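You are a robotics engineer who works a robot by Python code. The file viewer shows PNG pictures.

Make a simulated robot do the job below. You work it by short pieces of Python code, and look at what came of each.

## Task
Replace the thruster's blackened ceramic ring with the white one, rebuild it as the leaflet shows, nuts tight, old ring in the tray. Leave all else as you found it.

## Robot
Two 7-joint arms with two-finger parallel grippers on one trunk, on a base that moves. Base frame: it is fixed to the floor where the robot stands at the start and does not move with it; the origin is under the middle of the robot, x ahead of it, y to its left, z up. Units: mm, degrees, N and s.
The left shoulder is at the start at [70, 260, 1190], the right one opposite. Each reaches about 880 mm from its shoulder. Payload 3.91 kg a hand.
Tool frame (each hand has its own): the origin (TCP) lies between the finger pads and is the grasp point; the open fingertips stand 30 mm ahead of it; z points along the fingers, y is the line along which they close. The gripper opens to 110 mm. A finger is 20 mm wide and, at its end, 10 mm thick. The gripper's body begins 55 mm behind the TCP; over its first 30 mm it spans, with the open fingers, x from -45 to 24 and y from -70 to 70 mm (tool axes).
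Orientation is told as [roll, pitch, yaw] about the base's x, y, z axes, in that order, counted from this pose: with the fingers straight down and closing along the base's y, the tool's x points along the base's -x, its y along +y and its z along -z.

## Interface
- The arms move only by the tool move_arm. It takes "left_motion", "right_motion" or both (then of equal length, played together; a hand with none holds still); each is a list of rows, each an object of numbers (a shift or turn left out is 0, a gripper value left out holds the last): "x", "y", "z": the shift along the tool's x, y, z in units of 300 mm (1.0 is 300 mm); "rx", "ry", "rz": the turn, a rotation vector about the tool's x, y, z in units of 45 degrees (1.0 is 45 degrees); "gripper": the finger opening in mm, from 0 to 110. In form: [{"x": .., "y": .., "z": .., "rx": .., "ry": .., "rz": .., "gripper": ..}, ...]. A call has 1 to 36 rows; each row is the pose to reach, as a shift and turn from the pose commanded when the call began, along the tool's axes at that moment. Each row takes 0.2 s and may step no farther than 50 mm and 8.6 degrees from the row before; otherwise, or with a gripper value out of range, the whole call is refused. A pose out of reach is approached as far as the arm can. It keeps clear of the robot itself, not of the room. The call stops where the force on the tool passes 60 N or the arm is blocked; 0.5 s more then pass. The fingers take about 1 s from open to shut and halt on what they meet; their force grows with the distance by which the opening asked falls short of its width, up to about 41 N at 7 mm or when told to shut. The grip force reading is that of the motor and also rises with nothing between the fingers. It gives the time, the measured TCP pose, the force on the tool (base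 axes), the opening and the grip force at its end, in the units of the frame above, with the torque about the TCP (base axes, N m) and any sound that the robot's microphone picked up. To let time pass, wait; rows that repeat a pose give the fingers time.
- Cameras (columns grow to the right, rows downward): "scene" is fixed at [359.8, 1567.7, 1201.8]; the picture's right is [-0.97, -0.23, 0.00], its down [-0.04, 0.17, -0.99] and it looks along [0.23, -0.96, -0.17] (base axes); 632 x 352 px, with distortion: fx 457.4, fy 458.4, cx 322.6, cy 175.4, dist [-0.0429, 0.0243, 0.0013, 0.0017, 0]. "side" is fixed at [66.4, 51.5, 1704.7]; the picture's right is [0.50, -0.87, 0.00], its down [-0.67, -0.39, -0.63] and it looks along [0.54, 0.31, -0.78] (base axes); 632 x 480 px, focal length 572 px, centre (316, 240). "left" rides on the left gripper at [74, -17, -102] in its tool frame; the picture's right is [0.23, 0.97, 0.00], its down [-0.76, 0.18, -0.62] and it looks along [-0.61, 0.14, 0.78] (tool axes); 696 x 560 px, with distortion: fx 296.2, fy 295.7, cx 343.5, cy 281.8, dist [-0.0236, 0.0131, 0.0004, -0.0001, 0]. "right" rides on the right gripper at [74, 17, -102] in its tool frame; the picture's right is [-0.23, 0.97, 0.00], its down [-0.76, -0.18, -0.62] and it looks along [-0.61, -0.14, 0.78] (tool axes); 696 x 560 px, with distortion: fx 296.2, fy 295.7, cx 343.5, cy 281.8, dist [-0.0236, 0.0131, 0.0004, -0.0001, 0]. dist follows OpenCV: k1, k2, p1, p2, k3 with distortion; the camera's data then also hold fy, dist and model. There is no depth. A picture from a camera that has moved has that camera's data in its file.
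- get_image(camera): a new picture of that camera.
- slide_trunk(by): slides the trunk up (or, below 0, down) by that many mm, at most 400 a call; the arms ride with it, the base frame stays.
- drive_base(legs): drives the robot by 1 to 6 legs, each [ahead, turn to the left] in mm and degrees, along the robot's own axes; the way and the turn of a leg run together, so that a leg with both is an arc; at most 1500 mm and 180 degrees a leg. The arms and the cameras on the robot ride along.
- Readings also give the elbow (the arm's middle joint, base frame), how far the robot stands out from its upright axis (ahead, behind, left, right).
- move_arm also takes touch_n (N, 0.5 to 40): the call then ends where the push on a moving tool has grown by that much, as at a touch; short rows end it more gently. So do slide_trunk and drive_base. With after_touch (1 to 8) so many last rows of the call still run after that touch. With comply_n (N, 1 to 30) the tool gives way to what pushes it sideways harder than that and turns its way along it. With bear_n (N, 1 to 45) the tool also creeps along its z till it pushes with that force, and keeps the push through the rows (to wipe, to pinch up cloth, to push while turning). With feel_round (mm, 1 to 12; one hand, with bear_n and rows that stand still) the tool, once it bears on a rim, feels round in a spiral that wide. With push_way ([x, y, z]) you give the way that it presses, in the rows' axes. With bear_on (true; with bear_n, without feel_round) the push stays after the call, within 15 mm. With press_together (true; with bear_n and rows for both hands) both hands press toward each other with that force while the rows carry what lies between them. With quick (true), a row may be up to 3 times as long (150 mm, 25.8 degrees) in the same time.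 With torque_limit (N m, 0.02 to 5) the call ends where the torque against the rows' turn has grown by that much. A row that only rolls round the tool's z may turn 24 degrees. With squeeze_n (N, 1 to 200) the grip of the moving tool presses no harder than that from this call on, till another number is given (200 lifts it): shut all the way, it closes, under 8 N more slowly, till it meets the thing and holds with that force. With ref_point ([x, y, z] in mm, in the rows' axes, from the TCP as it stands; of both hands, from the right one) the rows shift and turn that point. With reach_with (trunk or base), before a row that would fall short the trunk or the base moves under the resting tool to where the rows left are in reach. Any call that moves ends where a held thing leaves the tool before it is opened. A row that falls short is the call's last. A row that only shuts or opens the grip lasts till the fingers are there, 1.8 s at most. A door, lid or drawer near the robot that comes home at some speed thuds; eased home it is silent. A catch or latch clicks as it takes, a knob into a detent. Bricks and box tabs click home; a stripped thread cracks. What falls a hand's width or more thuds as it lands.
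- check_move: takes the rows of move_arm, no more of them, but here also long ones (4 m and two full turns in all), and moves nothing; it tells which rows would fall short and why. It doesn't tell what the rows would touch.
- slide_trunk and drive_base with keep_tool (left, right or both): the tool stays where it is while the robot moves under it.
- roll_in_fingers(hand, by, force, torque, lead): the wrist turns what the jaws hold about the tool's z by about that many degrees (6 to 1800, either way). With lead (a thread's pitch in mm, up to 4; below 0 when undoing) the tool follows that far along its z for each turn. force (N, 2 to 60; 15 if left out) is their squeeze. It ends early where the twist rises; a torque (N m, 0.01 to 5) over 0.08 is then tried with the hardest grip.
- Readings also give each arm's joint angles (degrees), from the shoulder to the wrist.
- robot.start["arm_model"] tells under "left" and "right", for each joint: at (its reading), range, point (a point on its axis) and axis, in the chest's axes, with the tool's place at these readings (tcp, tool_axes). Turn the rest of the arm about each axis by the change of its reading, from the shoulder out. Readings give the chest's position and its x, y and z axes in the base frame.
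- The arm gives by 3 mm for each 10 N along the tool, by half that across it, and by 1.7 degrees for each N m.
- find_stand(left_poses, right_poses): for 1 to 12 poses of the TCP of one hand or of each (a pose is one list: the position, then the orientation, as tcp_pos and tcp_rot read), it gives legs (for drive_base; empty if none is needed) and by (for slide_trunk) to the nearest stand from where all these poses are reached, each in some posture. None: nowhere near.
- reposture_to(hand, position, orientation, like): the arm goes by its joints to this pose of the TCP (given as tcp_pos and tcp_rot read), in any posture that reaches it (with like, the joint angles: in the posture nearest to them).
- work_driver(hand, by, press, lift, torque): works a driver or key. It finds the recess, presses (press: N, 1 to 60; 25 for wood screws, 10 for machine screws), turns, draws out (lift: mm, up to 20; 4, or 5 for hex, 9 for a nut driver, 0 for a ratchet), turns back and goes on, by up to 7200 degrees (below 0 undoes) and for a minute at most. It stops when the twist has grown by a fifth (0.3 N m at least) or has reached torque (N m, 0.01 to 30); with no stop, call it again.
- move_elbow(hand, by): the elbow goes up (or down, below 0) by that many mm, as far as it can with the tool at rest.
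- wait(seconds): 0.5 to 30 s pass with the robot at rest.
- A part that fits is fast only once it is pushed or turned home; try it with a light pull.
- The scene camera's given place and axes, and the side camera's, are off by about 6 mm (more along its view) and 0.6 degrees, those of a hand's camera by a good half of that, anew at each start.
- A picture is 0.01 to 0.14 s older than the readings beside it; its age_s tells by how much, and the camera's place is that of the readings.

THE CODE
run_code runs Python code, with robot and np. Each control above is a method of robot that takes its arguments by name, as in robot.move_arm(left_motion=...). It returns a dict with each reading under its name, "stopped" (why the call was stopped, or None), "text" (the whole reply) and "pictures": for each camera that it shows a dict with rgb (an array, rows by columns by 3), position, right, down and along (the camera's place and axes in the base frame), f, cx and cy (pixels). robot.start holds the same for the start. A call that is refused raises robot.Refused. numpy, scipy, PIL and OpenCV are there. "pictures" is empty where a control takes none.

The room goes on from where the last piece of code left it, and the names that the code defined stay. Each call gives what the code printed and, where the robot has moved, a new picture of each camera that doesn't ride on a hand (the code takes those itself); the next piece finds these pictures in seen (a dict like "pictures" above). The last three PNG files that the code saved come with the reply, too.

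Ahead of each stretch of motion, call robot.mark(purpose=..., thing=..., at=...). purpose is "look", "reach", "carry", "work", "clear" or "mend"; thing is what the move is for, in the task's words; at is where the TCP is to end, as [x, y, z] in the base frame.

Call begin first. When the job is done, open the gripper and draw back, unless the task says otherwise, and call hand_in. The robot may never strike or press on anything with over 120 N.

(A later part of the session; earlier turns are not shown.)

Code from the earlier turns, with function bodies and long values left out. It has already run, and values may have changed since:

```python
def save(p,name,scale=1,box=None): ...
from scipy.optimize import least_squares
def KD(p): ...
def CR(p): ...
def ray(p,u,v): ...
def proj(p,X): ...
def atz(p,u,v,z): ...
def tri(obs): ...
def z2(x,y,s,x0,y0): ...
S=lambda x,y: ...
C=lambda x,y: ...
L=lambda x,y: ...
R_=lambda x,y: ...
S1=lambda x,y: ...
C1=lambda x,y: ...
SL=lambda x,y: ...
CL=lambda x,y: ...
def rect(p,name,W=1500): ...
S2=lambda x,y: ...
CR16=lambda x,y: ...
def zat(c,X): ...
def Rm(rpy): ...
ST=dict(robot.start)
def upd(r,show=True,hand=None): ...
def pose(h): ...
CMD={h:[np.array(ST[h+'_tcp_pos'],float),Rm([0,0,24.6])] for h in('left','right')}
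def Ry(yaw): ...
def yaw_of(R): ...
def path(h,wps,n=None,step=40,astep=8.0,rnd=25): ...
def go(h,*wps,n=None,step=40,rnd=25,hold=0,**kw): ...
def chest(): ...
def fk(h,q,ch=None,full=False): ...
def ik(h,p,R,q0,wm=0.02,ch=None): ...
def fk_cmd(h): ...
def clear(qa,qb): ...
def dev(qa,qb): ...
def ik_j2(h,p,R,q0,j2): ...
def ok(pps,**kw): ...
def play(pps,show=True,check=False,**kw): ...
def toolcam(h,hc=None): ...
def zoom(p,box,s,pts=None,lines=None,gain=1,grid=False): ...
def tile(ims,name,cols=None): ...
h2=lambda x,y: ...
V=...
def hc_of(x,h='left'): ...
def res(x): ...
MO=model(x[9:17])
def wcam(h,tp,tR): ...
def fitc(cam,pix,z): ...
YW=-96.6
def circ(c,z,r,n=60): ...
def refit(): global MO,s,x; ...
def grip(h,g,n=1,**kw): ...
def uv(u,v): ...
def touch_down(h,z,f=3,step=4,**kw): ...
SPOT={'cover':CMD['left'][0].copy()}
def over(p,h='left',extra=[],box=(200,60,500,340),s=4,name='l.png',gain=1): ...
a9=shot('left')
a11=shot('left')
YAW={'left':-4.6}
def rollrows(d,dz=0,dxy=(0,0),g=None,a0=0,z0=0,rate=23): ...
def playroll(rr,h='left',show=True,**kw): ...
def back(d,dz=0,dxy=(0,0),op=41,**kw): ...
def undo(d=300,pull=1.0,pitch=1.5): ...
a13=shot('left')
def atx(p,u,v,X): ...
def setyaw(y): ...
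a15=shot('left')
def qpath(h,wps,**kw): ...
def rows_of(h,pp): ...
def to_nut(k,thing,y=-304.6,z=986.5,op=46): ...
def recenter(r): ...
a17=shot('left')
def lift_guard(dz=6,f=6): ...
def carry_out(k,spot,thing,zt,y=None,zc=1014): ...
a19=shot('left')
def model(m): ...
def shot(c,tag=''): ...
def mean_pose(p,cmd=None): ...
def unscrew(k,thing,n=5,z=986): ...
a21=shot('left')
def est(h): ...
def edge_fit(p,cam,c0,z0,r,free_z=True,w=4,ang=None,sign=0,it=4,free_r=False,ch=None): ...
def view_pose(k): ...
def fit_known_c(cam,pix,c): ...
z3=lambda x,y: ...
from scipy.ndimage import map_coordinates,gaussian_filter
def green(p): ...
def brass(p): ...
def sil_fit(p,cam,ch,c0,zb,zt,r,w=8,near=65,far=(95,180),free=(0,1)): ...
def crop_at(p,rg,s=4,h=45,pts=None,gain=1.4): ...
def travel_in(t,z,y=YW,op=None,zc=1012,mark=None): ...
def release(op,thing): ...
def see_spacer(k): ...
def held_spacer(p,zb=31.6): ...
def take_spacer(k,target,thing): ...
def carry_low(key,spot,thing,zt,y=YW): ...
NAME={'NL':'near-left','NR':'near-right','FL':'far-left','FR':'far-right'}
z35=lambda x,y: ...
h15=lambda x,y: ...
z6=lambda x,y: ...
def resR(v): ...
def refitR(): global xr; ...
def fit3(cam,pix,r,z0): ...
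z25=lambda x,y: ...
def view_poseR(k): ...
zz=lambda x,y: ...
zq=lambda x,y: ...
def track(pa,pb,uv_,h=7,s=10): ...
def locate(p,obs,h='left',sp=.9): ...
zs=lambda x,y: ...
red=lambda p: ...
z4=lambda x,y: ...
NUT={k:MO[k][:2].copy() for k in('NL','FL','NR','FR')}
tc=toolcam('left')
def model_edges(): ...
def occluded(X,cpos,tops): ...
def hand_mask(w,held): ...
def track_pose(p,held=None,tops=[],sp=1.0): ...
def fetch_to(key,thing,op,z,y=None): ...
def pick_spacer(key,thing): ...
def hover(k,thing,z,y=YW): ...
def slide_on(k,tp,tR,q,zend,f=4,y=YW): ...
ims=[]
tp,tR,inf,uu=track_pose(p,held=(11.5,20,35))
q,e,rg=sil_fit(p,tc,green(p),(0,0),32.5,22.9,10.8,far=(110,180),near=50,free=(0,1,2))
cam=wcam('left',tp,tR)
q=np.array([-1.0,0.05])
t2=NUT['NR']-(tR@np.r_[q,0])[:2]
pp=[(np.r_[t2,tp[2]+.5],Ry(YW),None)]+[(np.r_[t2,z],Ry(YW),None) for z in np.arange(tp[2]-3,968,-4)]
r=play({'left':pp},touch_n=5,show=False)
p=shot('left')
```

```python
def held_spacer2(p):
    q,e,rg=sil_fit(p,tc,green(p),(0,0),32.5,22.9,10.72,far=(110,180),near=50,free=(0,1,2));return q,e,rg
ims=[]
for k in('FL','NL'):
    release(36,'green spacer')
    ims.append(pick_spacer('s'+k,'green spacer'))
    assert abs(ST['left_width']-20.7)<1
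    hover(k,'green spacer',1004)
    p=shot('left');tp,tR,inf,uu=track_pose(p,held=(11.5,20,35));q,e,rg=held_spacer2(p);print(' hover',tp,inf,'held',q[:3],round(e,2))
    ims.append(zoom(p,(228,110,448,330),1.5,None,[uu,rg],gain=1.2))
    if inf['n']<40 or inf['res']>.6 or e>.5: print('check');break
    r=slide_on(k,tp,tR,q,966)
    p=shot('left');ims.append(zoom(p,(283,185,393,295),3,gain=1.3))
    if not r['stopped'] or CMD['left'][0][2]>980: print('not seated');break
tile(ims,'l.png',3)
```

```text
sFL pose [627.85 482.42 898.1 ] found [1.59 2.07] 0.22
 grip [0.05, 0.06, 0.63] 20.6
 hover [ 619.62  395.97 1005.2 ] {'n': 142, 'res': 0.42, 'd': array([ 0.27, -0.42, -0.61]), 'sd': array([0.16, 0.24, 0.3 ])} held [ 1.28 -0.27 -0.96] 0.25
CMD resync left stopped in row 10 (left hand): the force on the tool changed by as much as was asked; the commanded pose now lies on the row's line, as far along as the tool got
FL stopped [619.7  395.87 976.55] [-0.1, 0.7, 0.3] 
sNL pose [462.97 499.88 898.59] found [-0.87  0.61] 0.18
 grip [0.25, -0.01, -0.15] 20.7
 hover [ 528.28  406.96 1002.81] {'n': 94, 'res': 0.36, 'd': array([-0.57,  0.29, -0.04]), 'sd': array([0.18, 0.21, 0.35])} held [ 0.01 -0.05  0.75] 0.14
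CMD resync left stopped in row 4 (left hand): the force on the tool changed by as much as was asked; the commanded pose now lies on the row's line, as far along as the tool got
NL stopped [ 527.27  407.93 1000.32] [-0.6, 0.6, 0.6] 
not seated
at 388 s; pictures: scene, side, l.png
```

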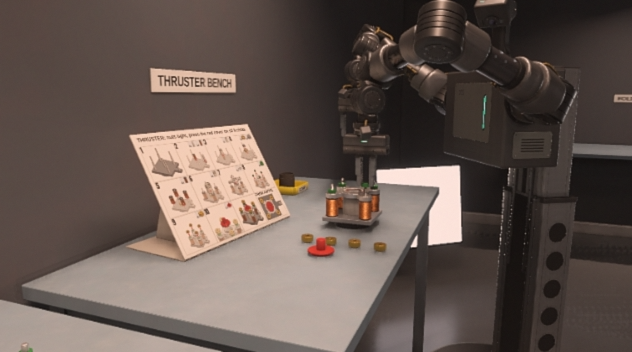

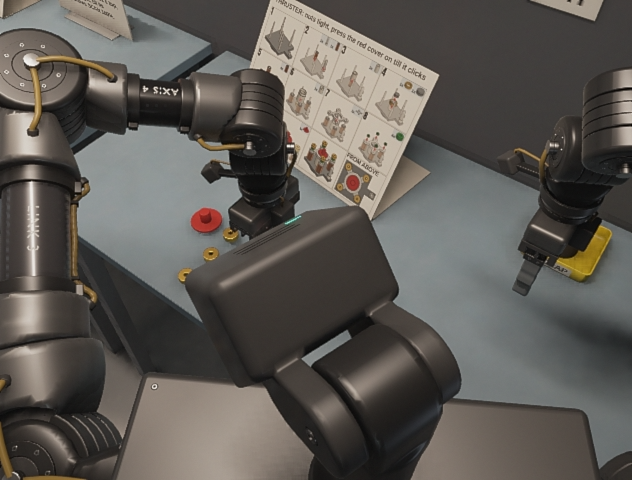

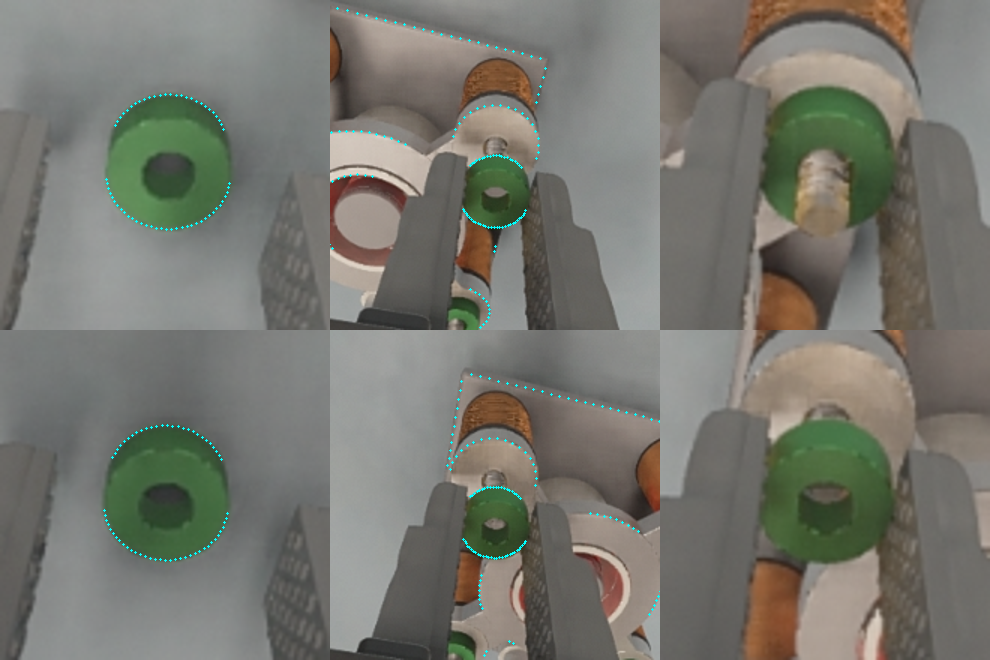

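```python
tp,tR,inf,uu=track_pose(p,held=(11.5,20,35));q,e,rg=held_spacer2(p);print(tp,inf,q,e)
print('off rod',(tp+tR@np.r_[q[:2],32.5+q[2]])-MO['NL'])
cam=wcam('left',tp,tR)
zoom(p,(300,195,380,280),12,None,[proj(cam,circ(NUT['NL'],966.7,2.9,24))],gain=1.4).save('l.png')
```

```text
[527.09 409.11 999.4 ] {'n': 90, 'res': 0.42, 'd': array([-0.72,  0.09, -0.92]), 'sd': array([0.18, 0.23, 0.37])} [-0.1  -0.04  0.88 10.72] 0.14093068147764723
off rod [-0.17  1.16 -0.73]
at 388 s; pictures: l.png
```

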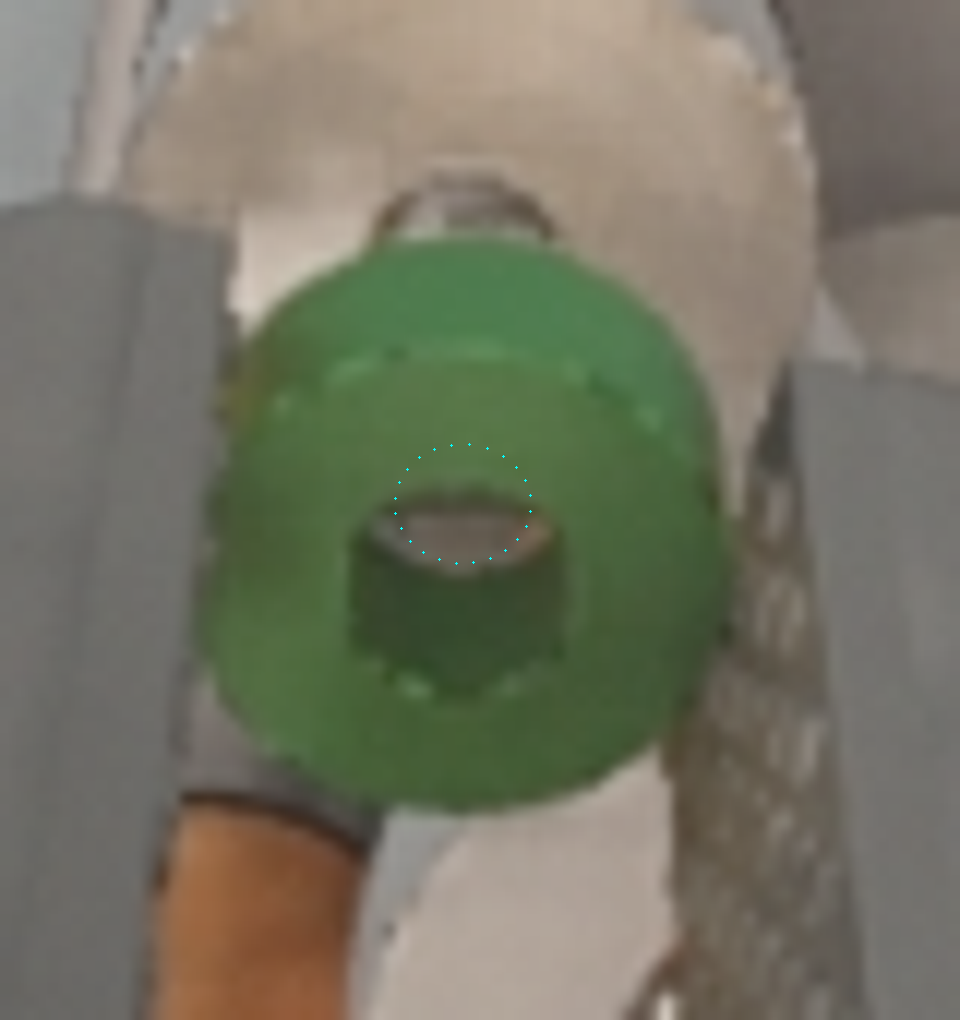

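```python
CMD['left'][0]=tp.copy();t2=tp[:2]+[.1,-1.15]
pp=[(np.r_[t2,tp[2]+.5],Ry(YW),None)]+[(np.r_[t2,z],Ry(YW),None) for z in np.arange(tp[2]-3,967,-4)]
r=play({'left':pp},touch_n=5,show=False);CMD['left']=[np.r_[t2,est('left')[2]],Ry(YW)];print(r['stopped'],CMD['left'][0],r['left_ft_force'])
p=shot('left');zoom(p,(283,185,393,295),6,gain=1.3).save('l.png')
```

```text
CMD resync left stopped in row 9 (left hand): the force on the tool changed by as much as was asked; the commanded pose now lies on the row's line, as far along as the tool got
stopped in row 9 (left hand): the force on the tool changed by as much as was asked; the commanded pose now lies on the row's line, as far along as the tool got [527.19 407.96 976.26] [-0.5, -0.2, 0.6]
at 391 s; pictures: scene, side, l.png
```

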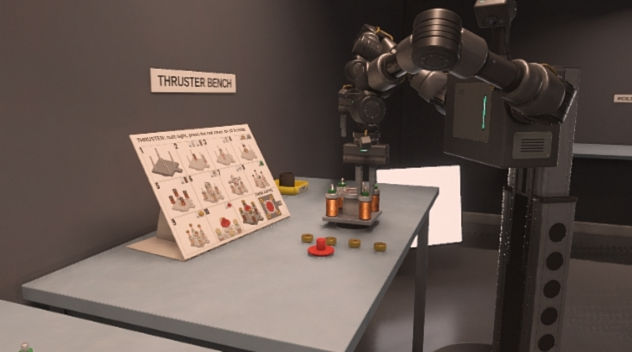

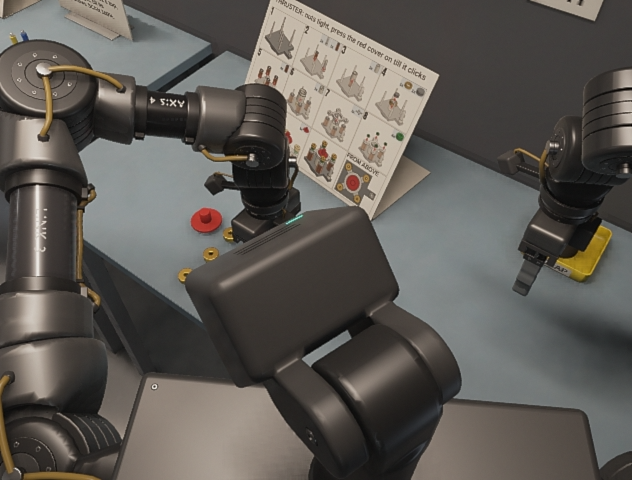

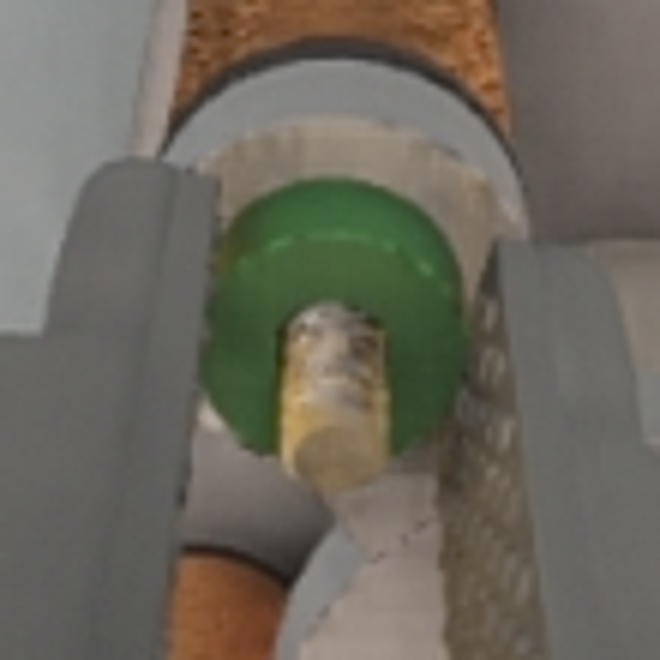

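```python
def nut_fit(p,cam,c0,z0,Rn=14.85,free=(0,1,2),w=4,skip_sides=True):
    I=gaussian_filter(np.log(p['rgb'].astype(float)+15),(.6,.6,0));B=gaussian_filter(brass(p),.7)
    up=-1 if cam['along'][2]>0 else 1
    d=cam['position'][:2]-np.array(c0[:2]);a0=np.arctan2(d[1],d[0])
    rel=np.radians(np.r_[np.arange(-66,67,3),np.arange(100,261,3)]);a=a0+rel;near=np.abs(rel)<1.3
    def ring(q,dr=0,da=0):
        b=a+da;r_=(q[3]+dr)*np.cos(np.pi/12)/np.cos((b-q[4])%(np.pi/6)-np.pi/12)
        return proj(cam,np.c_[q[0]+r_*np.cos(b),q[1]+r_*np.sin(b),q[2]-up*near*q[5]])
    best=None
    for ph in np.radians([0,10,20]):
        q=np.array([c0[0],c0[1],z0,Rn,ph,NH],float);idx=list(free)+[4]
        for ww in(w,2,1.5,1.5):
            u=ring(q);t=ring(q,0,1e-3)-u;n=np.c_[t[:,1],-t[:,0]];n/=np.linalg.norm(n,axis=1)[:,None];n*=np.sign(((ring(q,.5)-u)*n).sum(1))[:,None]
            ss=np.arange(-ww,ww+.01,.125);X=u[:,None,:]+ss[None,:,None]*n[:,None,:]
            pr=np.stack([map_coordinates(I[...,c],[X[...,1],X[...,0]],order=3,mode='nearest') for c in range(3)],-1)
            g=np.linalg.norm(np.gradient(pr,axis=1),axis=2);j=g.argmax(1);E=X[np.arange(len(a)),j];gm=g.max(1);wt=np.clip(gm/np.median(gm),0,1)
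            def f(v):
                qq=q.copy();qq[idx]=v;return ((ring(qq)-E)*n).sum(1)*wt
            s_=least_squares(f,q[idx],loss='cauchy',f_scale=.4);q[idx]=s_.x
        if best is None or s_.cost<best[0]: best=(s_.cost,q,float(np.median(np.abs(s_.fun))),ring(q))
    return best[1:]
NH=11.3
ims=[]
for nm,p,z0 in(('a9',a9,16),('a11',a11,16),('a13',a13,15),('a15',a15,15),('a17',a17,18),('a19',a19,18),('a21',a21,18)):
    q,e,rg=nut_fit(p,tc,(0,0),z0,free=(0,1,2,5));print(nm,q,round(e,2));ims.append(crop_at(p,rg,4,42))
for k,kk in((7,'FL'),(8,'FR'),(9,'NR'),(6,'NL')):
    cam=wcam('left',*view_pose(k));q,e,rg=nut_fit(V[k][0],cam,NUT[kk],967.5,free=(2,3,5));print(kk,q,round(e,2))
ims.append(crop_at(V[k][0],rg,4,42));tile(ims,'l.png',4)
```

```text
a9 [-0.48 -0.13 14.43 14.85  0.03 17.14] 0.24
a11 [ 0.69 -0.29 13.05 14.85 -0.   11.42] 0.12
a13 [ 0.66 -0.39 12.08 14.85  0.01 11.28] 0.11
a15 [ 1.11 -0.38 13.45 14.85  0.01 10.72] 0.1
a17 [ 0.58 -0.13 17.8  14.85  0.27 12.35] 0.12
a19 [-0.42 -0.09 18.89 14.85  0.27 12.72] 0.19
a21 [ 0.3  -0.32 17.28 14.85  0.11 11.6 ] 0.11
FL [619.58 397.17 968.8   15.01  -0.11  12.46] 0.12
FR [608.8  304.81 968.77  14.91   0.42  12.39] 0.12
NR [516.44 315.58 968.69  14.98   0.42  11.97] 0.12
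NL [527.22 407.94 968.99  14.88  -0.13  12.12] 0.12
at 391 s; pictures: l.png
```

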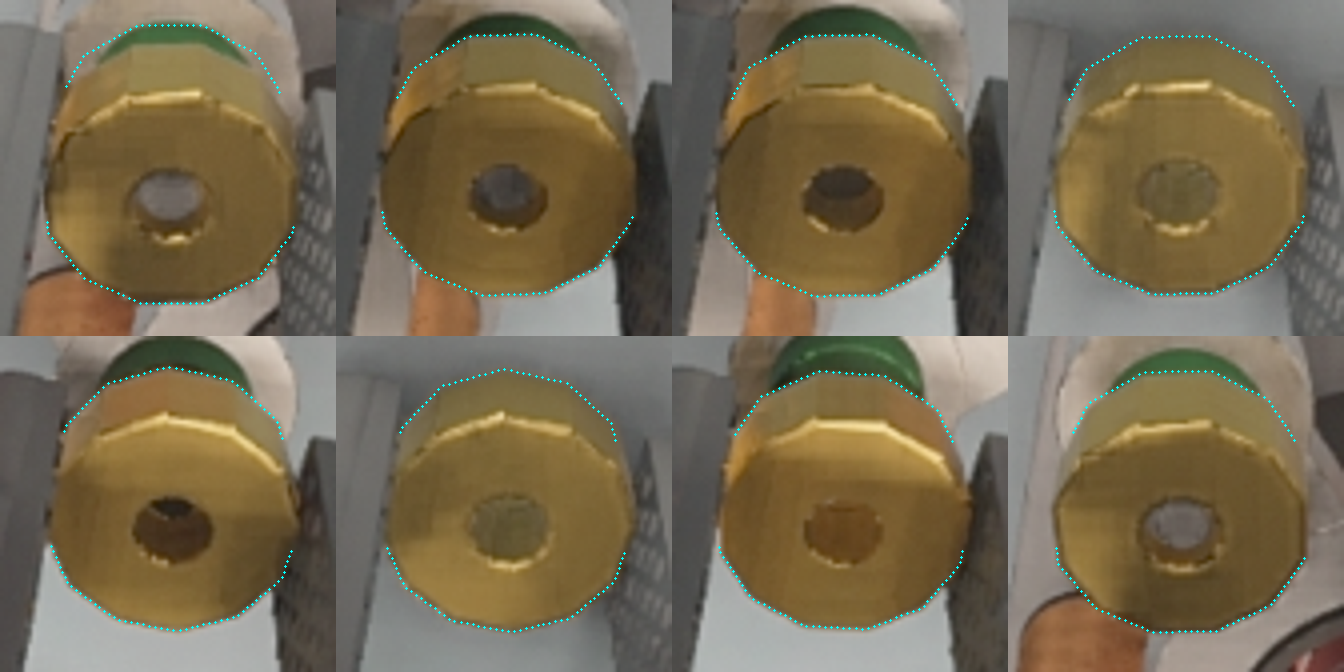

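```python
NH=12.2
def nfit(p,cam,c0,z0,free=(0,1,2),w=4): return nut_fit(p,cam,c0,z0,Rn=14.95,free=free,w=w)
def pick_nut(k,y=None):
    fetch_to(k,NAME[k]+' nut',46,885,y=y)
    p=shot('left');tp,tR=mean_pose(p);cam=wcam('left',tp,tR)
    q0,e0,_=sil_fit(p,cam,brass(p),SPOT[k][:2],854,866.2,14.7,far=(100,180),w=14)
    q,e,rg=nfit(p,cam,q0[:2],866.2,w=3)
    print(k,'pose',tp,'coarse',q0[:2]-SPOT[k][:2],'found',q[:2]-SPOT[k][:2],q[2],round(e,2));im=crop_at(p,rg,3,55)
    assert e<.4 and np.linalg.norm(q[:2]-SPOT[k][:2])<8 and abs(q[2]-866)<4
    # compromise between the height from the readings and from the outline's size
    o=cam['position'];zc_=(q[2]+866.2)/2;c=o+(q[:3]-o)*(zc_-o[2])/(q[2]-o[2])
    y0=YAW['left'];y=y0+((np.degrees(q[4])+15-y0+15)%30-15)
    CMD['left'][0]=tp.copy();pp=path('left',[([*c[:2],zc_+17],y,42)],step=9);pp+=[(pp[-1][0],pp[-1][1],0)]*3
    r=play({'left':pp},show=False);setyaw(y);print(' grip',r['left_mean force'],r['left_width'],'yaw',round(y,1));return im
YTOP={'NL':-4.6,'FL':5.4,'FR':-4.6,'NR':-14.6}
def hover_nut(k):
    robot.mark(purpose='carry',thing=NAME[k]+' nut',at=[*NUT[k],992]);travel_in(NUT[k],1004,y=YTOP[k],zc=1014)
def see_nut(k):
    p=shot('left');q,e,rg=nfit(p,tc,(0,0),17,w=5)
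    tops=[(NUT[j],11,943,953) for j in NUT]+[(NUT[j],15.5,953,970) for j in ON]
    tp,tR,inf,uu=track_pose(p,held=(15.5,14,34),tops=tops);W=tp+tR@q[:3]
    print(' ',k,'hand',tp,'cmd',CMD['left'][0],inf,'in hand',q[:3],round(e,2),'nut top-rod',W[:2]-NUT[k],'z',round(W[2],2))
    return p,tp,tR,q,W,zoom(p,(188,60,488,340),2,None,[uu,rg],gain=1.2)
ON=[]
release(36,'green spacer')
im=pick_nut('FR');hover_nut('FR');p,tp,tR,q,W,im2=see_nut('FR');tile([im,im2],'l.png')
```

```text
FR pose [589.32 542.17 899.48] coarse [-0.85  1.13] found [-0.65 -0.22] 864.452455036218 0.1
 grip [0.05, 0.03, 0.36] 28.4 yaw -85.1
  FR hand [ 611.42  307.71 1004.77] cmd [ 608.8   304.81 1004.  ] {'n': 190, 'res': 0.3, 'd': array([-0.42, -1.1 ,  0.33]), 'sd': array([0.14, 0.13, 0.2 ])} in hand [-2.06 -0.1  17.65] 0.11 nut top-rod [4.66 2.56] z 987.12
at 400 s; pictures: scene, side, l.png
```

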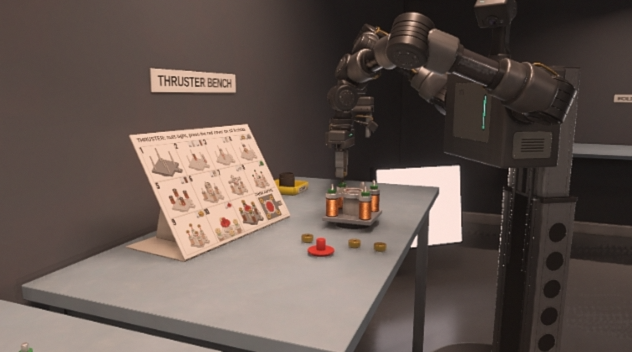

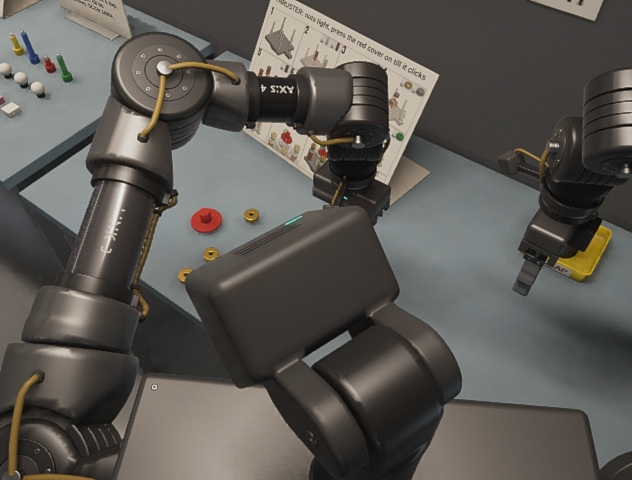

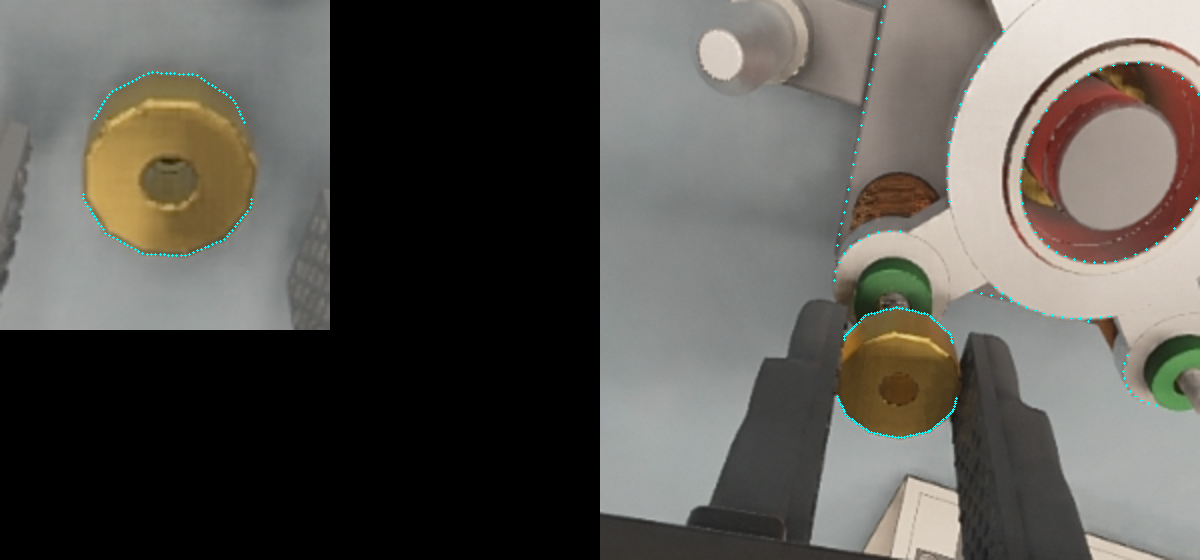

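```python
def line_up(k,tp,W,zgap=2.5):
    CMD['left'][0]=tp.copy();t2=tp[:2]+NUT[k]-W[:2];z=tp[2]-(W[2]-16-966.8-zgap)
    go('left',([*t2,z],),n=2,show=False)
def put_nut(k,tp,W):
    CMD['left'][0]=tp.copy();t2=tp[:2]+NUT[k]-W[:2];R=CMD['left'][1];zend=tp[2]-(W[2]-968)
    pp=[(np.r_[t2,tp[2]-.3],R,None)]+[(np.r_[t2,z],R,None) for z in np.arange(tp[2]-3,zend,-3)]
    r=play({'left':pp},touch_n=4,show=False);CMD['left']=[np.r_[t2,est('left')[2]],R];print('  put',r['stopped'] is not None,CMD['left'][0],r['left_ft_force'],r.get('heard',''))
line_up('FR',tp,W);p,tp,tR,q,W,im=see_nut('FR')
put_nut('FR',tp,W);p,tp,tR,q,W,im2=see_nut('FR');tile([im,im2],'l.png')
```

```text
FR hand [ 605.51  304.59 1002.87] cmd [ 606.76  305.15 1002.95] {'n': 191, 'res': 0.3, 'd': array([ 0.11, -0.79, -0.19]), 'sd': array([0.14, 0.12, 0.2 ])} in hand [-2.03 -0.09 17.62] 0.11 nut top-rod [-1.28 -0.56] z 985.25
CMD resync left stopped in row 6 (left hand): the force on the tool changed by as much as was asked; the commanded pose now lies on the row's line, as far along as the tool got
  put True [606.78 305.16 991.83] [2.8, 0.4, -2.8] 
  FR hand [606.76 305.28 991.48] cmd [606.78 305.16 991.83] {'n': 178, 'res': 0.32, 'd': array([-0.04, -0.5 , -0.35]), 'sd': array([0.13, 0.12, 0.2 ])} in hand [-2.12 -0.07 17.82] 0.09 nut top-rod [0.08 0.2 ] z 973.67
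at 403 s; pictures: scene, side, l.png
```

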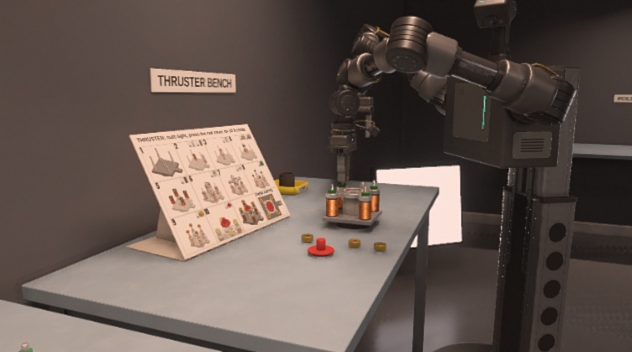

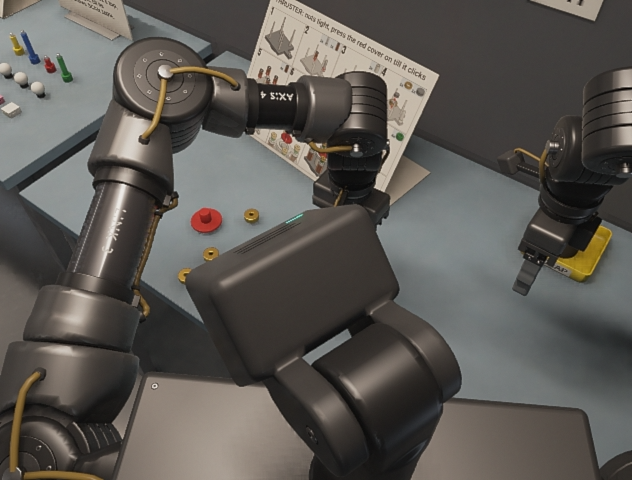

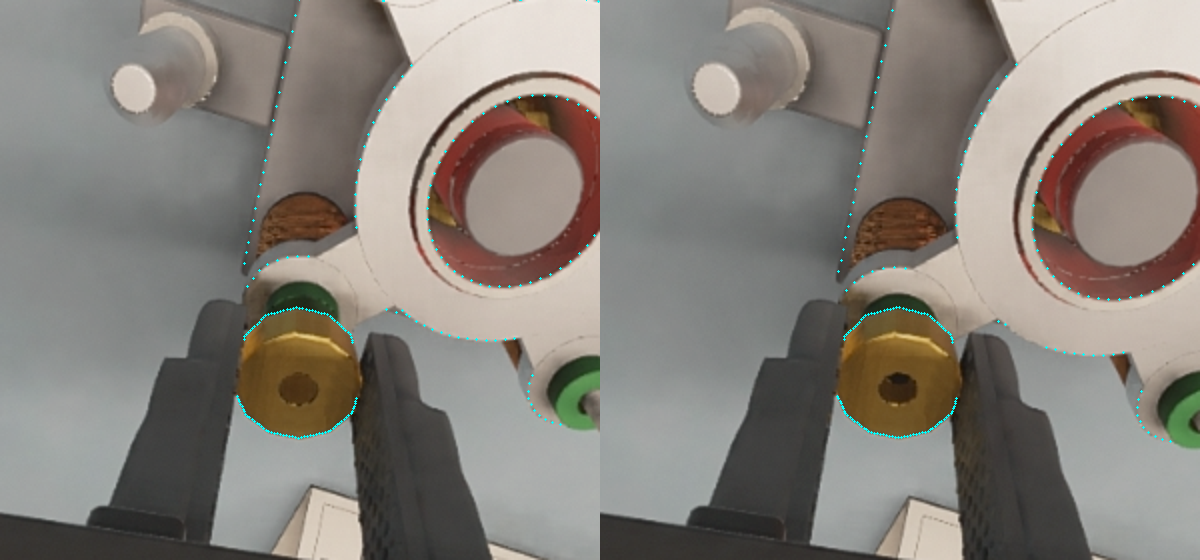

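```python
def ecc_stroke(d,q,dz,F=(0,0),rate=23,**kw):
    R=CMD['left'][1];e0=(R@np.r_[q[:2],0])[:2];rr=[]
    for a,sh,g in rollrows(d,dz,dxy=np.array(F)*.12,rate=rate):
        c,s_=np.cos(np.radians(a)),np.sin(np.radians(a));e=np.array([c*e0[0]-s_*e0[1],s_*e0[0]+c*e0[1]])
        rr.append((a,sh+np.r_[e0-e,0],g))
    try: return playroll(rr,**kw)
    except robot.Refused as ex:
        print('refused',str(ex)[:150]);return playroll(rr,quick=True,**kw)
CMD['left'][0]=tp.copy()
robot.mark(purpose='work',thing='far-right nut',at=[*NUT['FR'],986])
r=ecc_stroke(-300,q,-1.25-.9,F=(2.8,.4),torque_limit=0.25)
p,tp,tR,q,W,im=see_nut('FR');im.save('l.png')
```

```text
t 406.1 yaw -304.6 cmd [607.94 303.39 989.33] est [608.02 303.81 990.3 ] rot [0.0, -0.1, 55.3] F [-0.6, 3.2, -1.9] T [0.0, -0.15, 0.04] w 28.4 J [120.9, -5.5, -130.0, 90.1, -46.8, 30.6, -142.9] 
  FR hand [607.35 303.32 990.52] cmd [607.94 303.39 989.33] {'n': 143, 'res': 0.27, 'd': array([-0.67, -0.49,  0.22]), 'sd': array([0.15, 0.18, 0.27])} in hand [-2.09 -0.07 17.67] 0.13 nut top-rod [-0.2   0.21] z 972.85
at 406 s; pictures: scene, side, l.png
```

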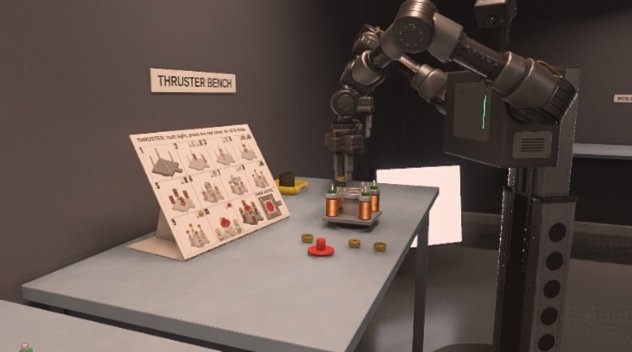

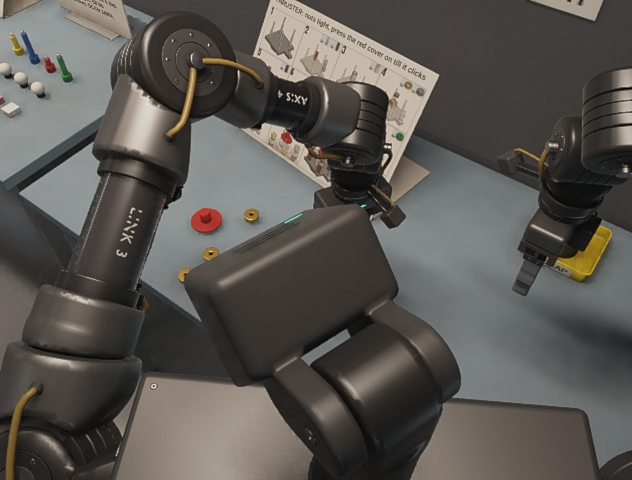

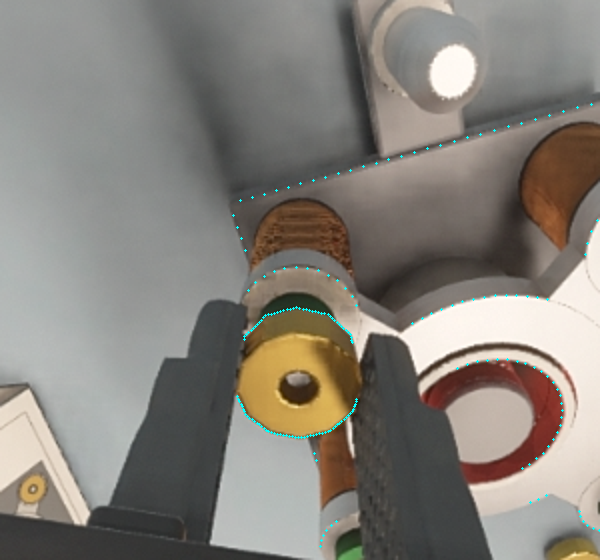

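```python
def regrip(k,d,tp,W,deep=16.5):
    """open, wind back by d, centre on the rod, shut"""
    CMD['left'][0]=tp.copy()
    return back(d,dz=W[2]+deep-tp[2],dxy=NUT[k]-tp[:2],show=False)
def drive(d,r,rate=23,lim=.2):
    return playroll(rollrows(-d,-d/360*1.5,dxy=recenter(r)*.7,rate=rate),torque_limit=lim)
ims=[]
for i in range(2):
    r=regrip('FR',300,tp,W);print(r['left_mean force'],r['left_width'])
    r=drive(300,r);p,tp,tR,q,W,im=see_nut('FR');ims.append(im)
    if r['stopped']: break
tile(ims,'l.png')
```

```text
[0.44, 2.15, 0.39] 28.4
t 414.4 yaw -304.6 cmd [608.82 305.01 988.1 ] est [609.41 306.14 987.66] rot [0.1, -0.1, 55.4] F [1.8, 2.8, -0.2] T [0.0, -0.04, 0.03] w 28.4 J [119.9, -5.1, -129.3, 89.5, -48.1, 30.1, -143.8] 
  FR hand [609.18 305.72 987.47] cmd [608.82 305.01 988.1 ] {'n': 143, 'res': 0.28, 'd': array([-0.23, -0.42, -0.18]), 'sd': array([0.13, 0.16, 0.26])} in hand [ 0.89 -0.18 15.67] 0.14 nut top-rod [-0.01  0.09] z 971.81
[-0.43, 2.11, 0.45] 28.4
t 422.2 yaw -304.6 cmd [608.82 305.   987.06] est [609.37 305.94 987.51] rot [0.1, 0.1, 55.2] F [1.7, 2.9, 0.8] T [0.02, 0.0, 0.04] w 28.4 J [121.0, -5.7, -130.9, 89.8, -45.9, 31.0, -142.9] 
  FR hand [608.46 305.03 987.54] cmd [608.82 305.   987.06] {'n': 146, 'res': 0.27, 'd': array([-0.91, -0.91,  0.02]), 'sd': array([0.14, 0.16, 0.25])} in hand [-0.09 -0.19 17.1 ] 0.13 nut top-rod [-0.19  0.18] z 970.43
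at 422 s; pictures: scene, side, l.png
```

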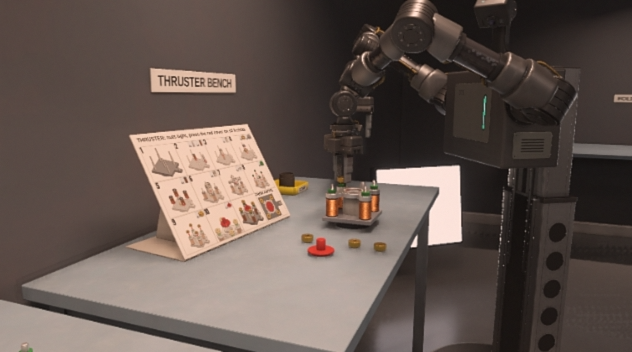

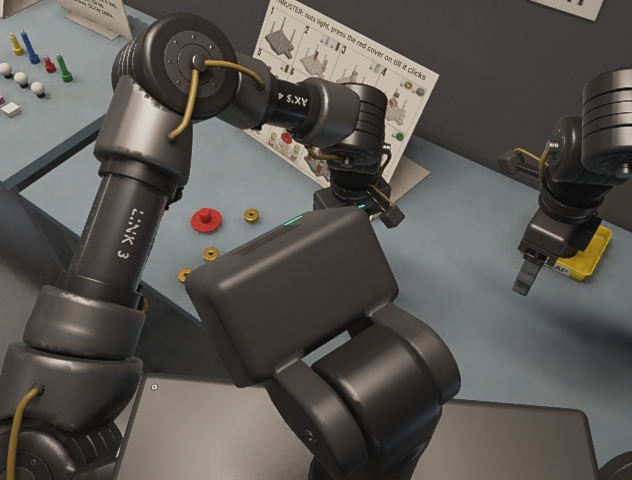

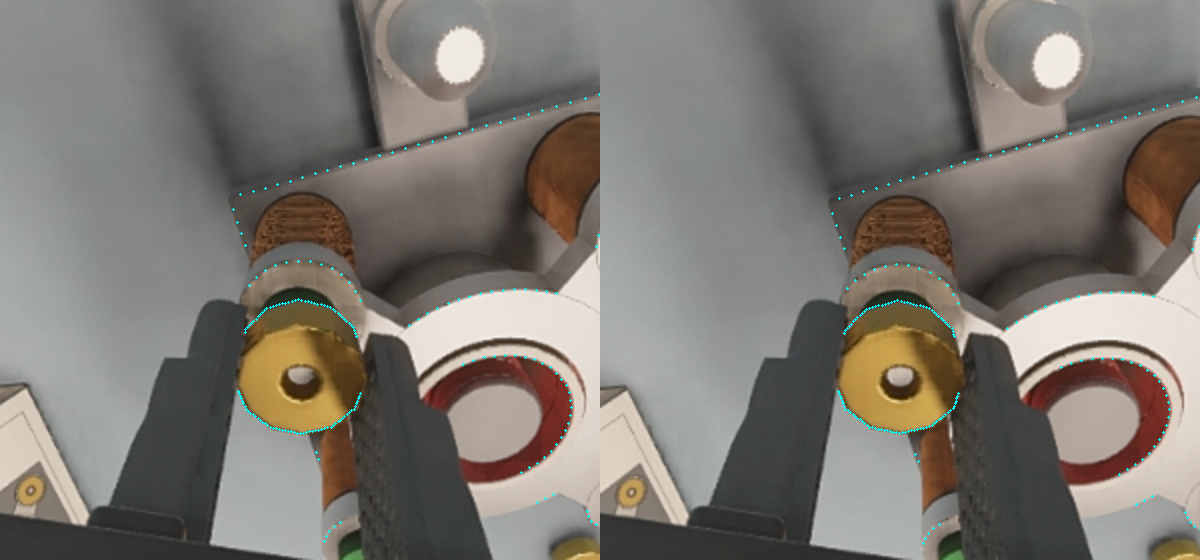

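```python
r=regrip('FR',300,tp,W);print(r['left_mean force'],r['left_width'])
r=drive(300,r,rate=12,lim=.15);p,tp,tR,q,W,im=see_nut('FR');im.save('l.png')
```

```text
[0.6, 3.78, 0.56] 28.4
t 432.3 yaw -304.6 cmd [608.83 305.15 985.68] est [608.89 306.22 984.78] rot [0.2, -0.2, 55.7] F [1.3, 5.9, 0.4] T [-0.02, 0.02, 0.01] w 28.4 J [120.3, -5.6, -130.2, 89.6, -47.1, 30.2, -143.0] 
  FR hand [609.19 305.9  985.12] cmd [608.83 305.15 985.68] {'n': 143, 'res': 0.33, 'd': array([ 0.3 , -0.32,  0.33]), 'sd': array([0.14, 0.16, 0.25])} in hand [ 1.31 -0.14 15.64] 0.15 nut top-rod [-0.22  0.01] z 969.47
at 432 s; pictures: scene, side, l.png
```

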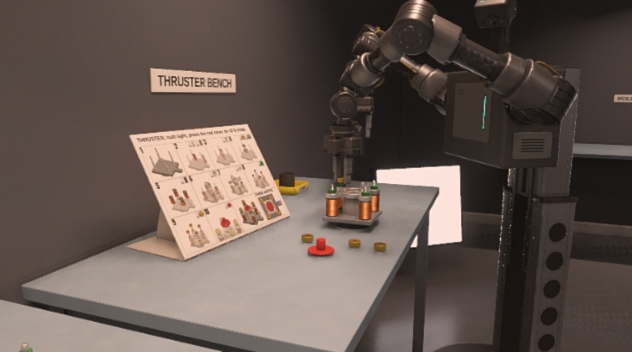

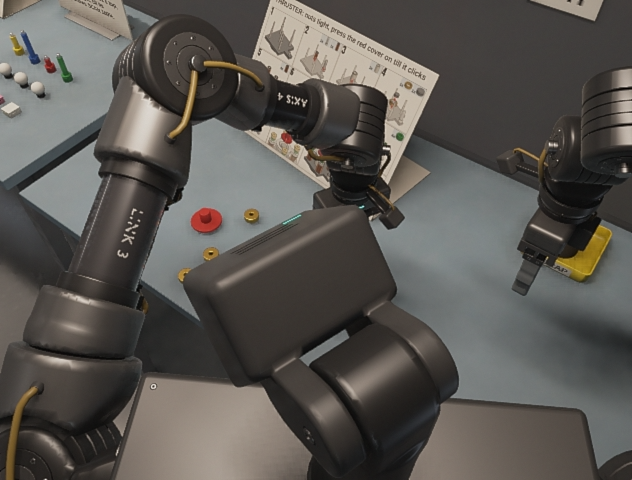

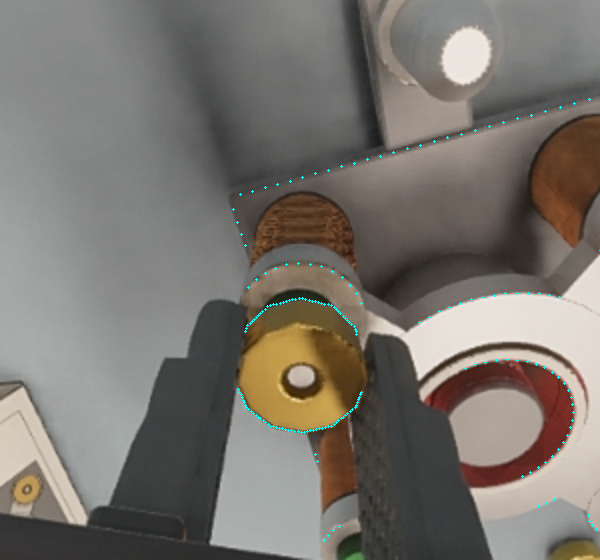

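```python
def regrip(k,d,tp,W,deep=16.5):
    F=np.array(ST['left_ft_force']);CMD['left'][0]=tp-F*[.15,.15,.3]
    c=CMD['left'][0];return back(d,dz=W[2]+deep-c[2],dxy=NUT[k]-c[:2],show=False)
r=regrip('FR',300,tp,W);print(r['left_mean force'],r['left_width'],r['left_torque'])
r=drive(270,r,rate=8,lim=.15);print(r['text'].split('\n')[-1]);p,tp,tR,q,W,im=see_nut('FR');im.save('l.png')
```

```text
[0.18, 3.31, 0.12] 28.4 [0.05, 0.03, 0.03]
!! stopped in row 33 (left hand): the torque grew by the amount asked; the commanded pose is now the measured one []
t 444.7 yaw -251.7 cmd [608.82 305.09 984.93] est [608.93 304.76 986.12] rot [-0.1, -0.2, 108.3] F [0.0, 0.4, 1.0] T [0.05, 0.04, -0.12] w 28.4 J [119.9, -5.2, -129.2, 89.4, -48.3, 30.2, -90.9] 
stopped in row 33 (left hand): the torque grew by the amount asked; the commanded pose is now the measured one
  FR hand [608.87 304.56 985.9 ] cmd [608.82 305.09 984.93] {'n': 81, 'res': 0.33, 'd': array([-0.06, -0.2 , -0.22]), 'sd': array([0.19, 0.19, 0.34])} in hand [ 0.15  0.01 16.27] 0.13 nut top-rod [ 0.1  -0.35] z 969.63
at 445 s; pictures: scene, side, l.png
```

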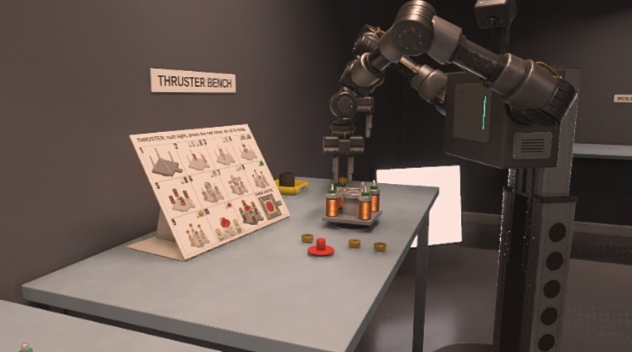

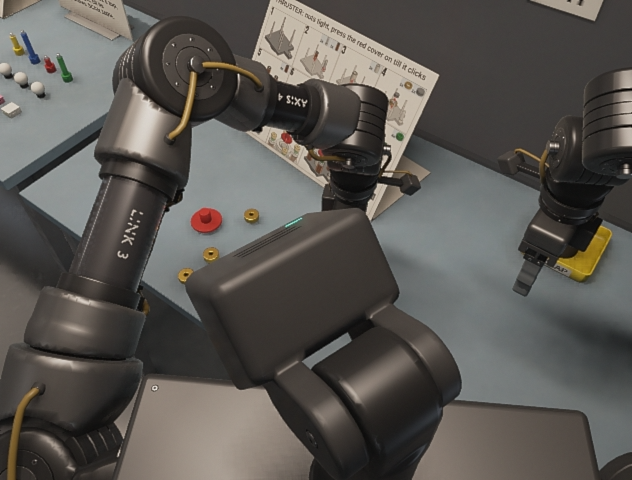

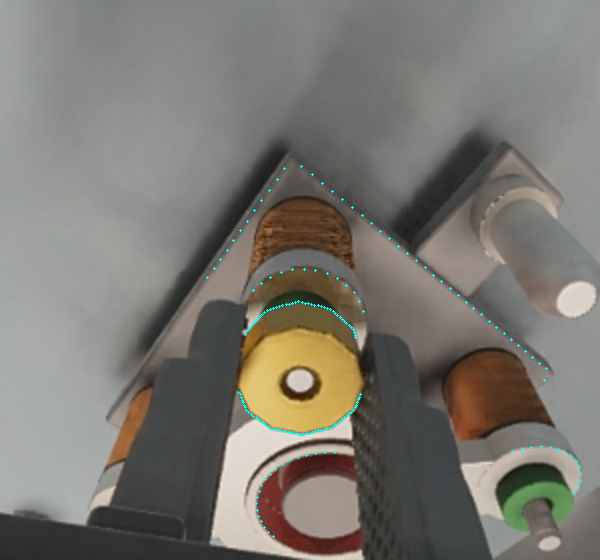

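```python
for i in range(6):
    r=playroll([(-1,np.zeros(3),None),(-2,np.zeros(3),None),(-2,np.zeros(3),None)],show=False)
    print(round(YAW['left'],1),r['left_tcp_rot'][2]-360,r['left_torque'],r['left_width'],r.get('heard',''))
    if r['left_torque'][2]>.35: break
p,tp,tR,q2,W,im=see_nut('FR');print(np.degrees(q[4]),np.degrees(q2[4]));im.save('l.png')
```

```text
-253.7 -252.9 [0.07, -0.01, 0.16] 28.4 
-255.7 -254.9 [0.0, 0.04, 0.25] 28.4 
-257.7 -256.7 [0.04, -0.07, 0.24] 28.4 
-259.7 -258.7 [0.07, -0.01, 0.27] 28.4 
-261.7 -261.0 [0.04, -0.15, 0.33] 28.4 
-263.7 -263.0 [0.02, -0.11, 0.32] 28.4 
  FR hand [608.2  304.59 985.26] cmd [608.82 305.09 984.93] {'n': 81, 'res': 0.22, 'd': array([-1.11, -0.52, -0.38]), 'sd': array([0.18, 0.19, 0.33])} in hand [-0.16  0.13 16.71] 0.23 nut top-rod [-0.78  0.  ] z 968.54
15.513296543861864 14.828161455590402
at 449 s; pictures: scene, side, l.png
```

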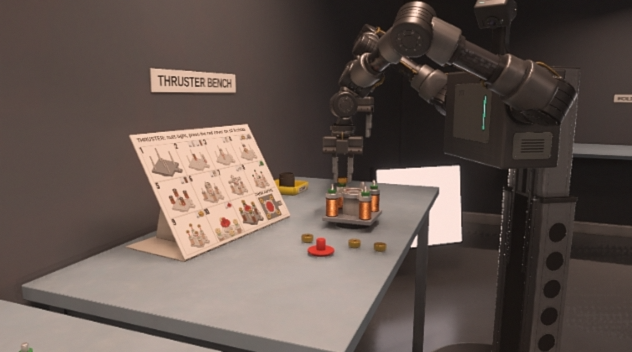

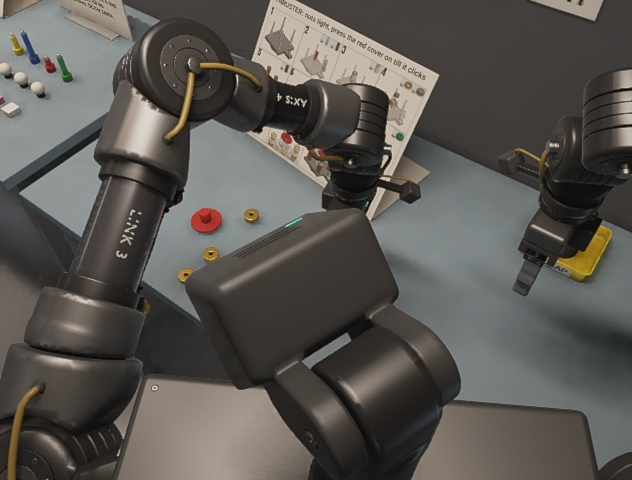

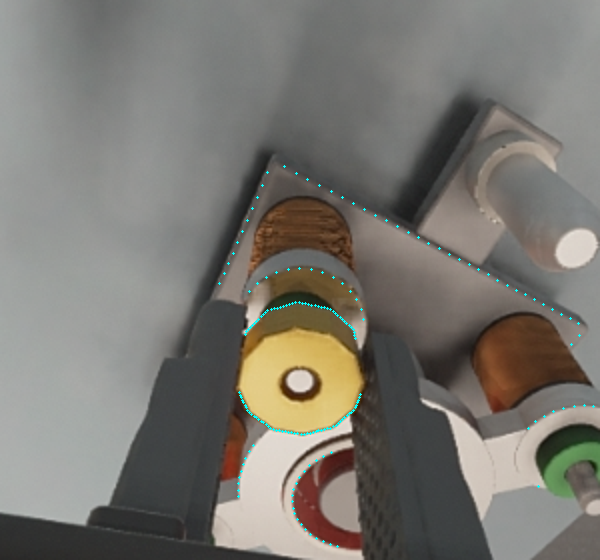

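```python
ON.append('FR');CMD['left'][0]=tp.copy()
def start_nut(k):
    im0=pick_nut(k);assert abs(ST['left_width']-28.6)<1
    hover_nut(k);p,tp,tR,q,W,im=see_nut(k)
    if np.linalg.norm(W[:2]-NUT[k])>2.2:
        line_up(k,tp,W);p,tp,tR,q,W,im=see_nut(k)
    put_nut(k,tp,W);p,tp,tR,q,W,im2=see_nut(k);tile([im0,im,im2],'l.png')
    return tp,q,W
release(44,'far-right nut')
tp,q,W=start_nut('NL')
```

```text
NL pose [469.28 559.49 901.95] coarse [-1.56  0.71] found [-1.43 -0.54] 864.6176594786667 0.11
 grip [-0.15, 0.04, 0.36] 28.1 yaw -80.0
  NL hand [ 529.49  408.71 1003.54] cmd [ 527.22  407.94 1004.  ] {'n': 133, 'res': 0.44, 'd': array([-0.2 ,  1.55, -0.66]), 'sd': array([0.25, 0.16, 0.3 ])} in hand [ 0.35 -0.08 17.57] 0.13 nut top-rod [1.92 0.75] z 985.97
CMD resync left stopped in row 6 (left hand): the force on the tool changed by as much as was asked; the commanded pose now lies on the row's line, as far along as the tool got
  put True [527.57 407.96 991.32] [2.6, 1.5, -1.6] 
  NL hand [527.49 407.97 991.09] cmd [527.57 407.96 991.32] {'n': 124, 'res': 0.41, 'd': array([-0.63,  0.43, -0.23]), 'sd': array([0.23, 0.15, 0.29])} in hand [ 0.16 -0.07 17.84] 0.12 nut top-rod [0.14 0.  ] z 973.25
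at 459 s; pictures: scene, side, l.png
```

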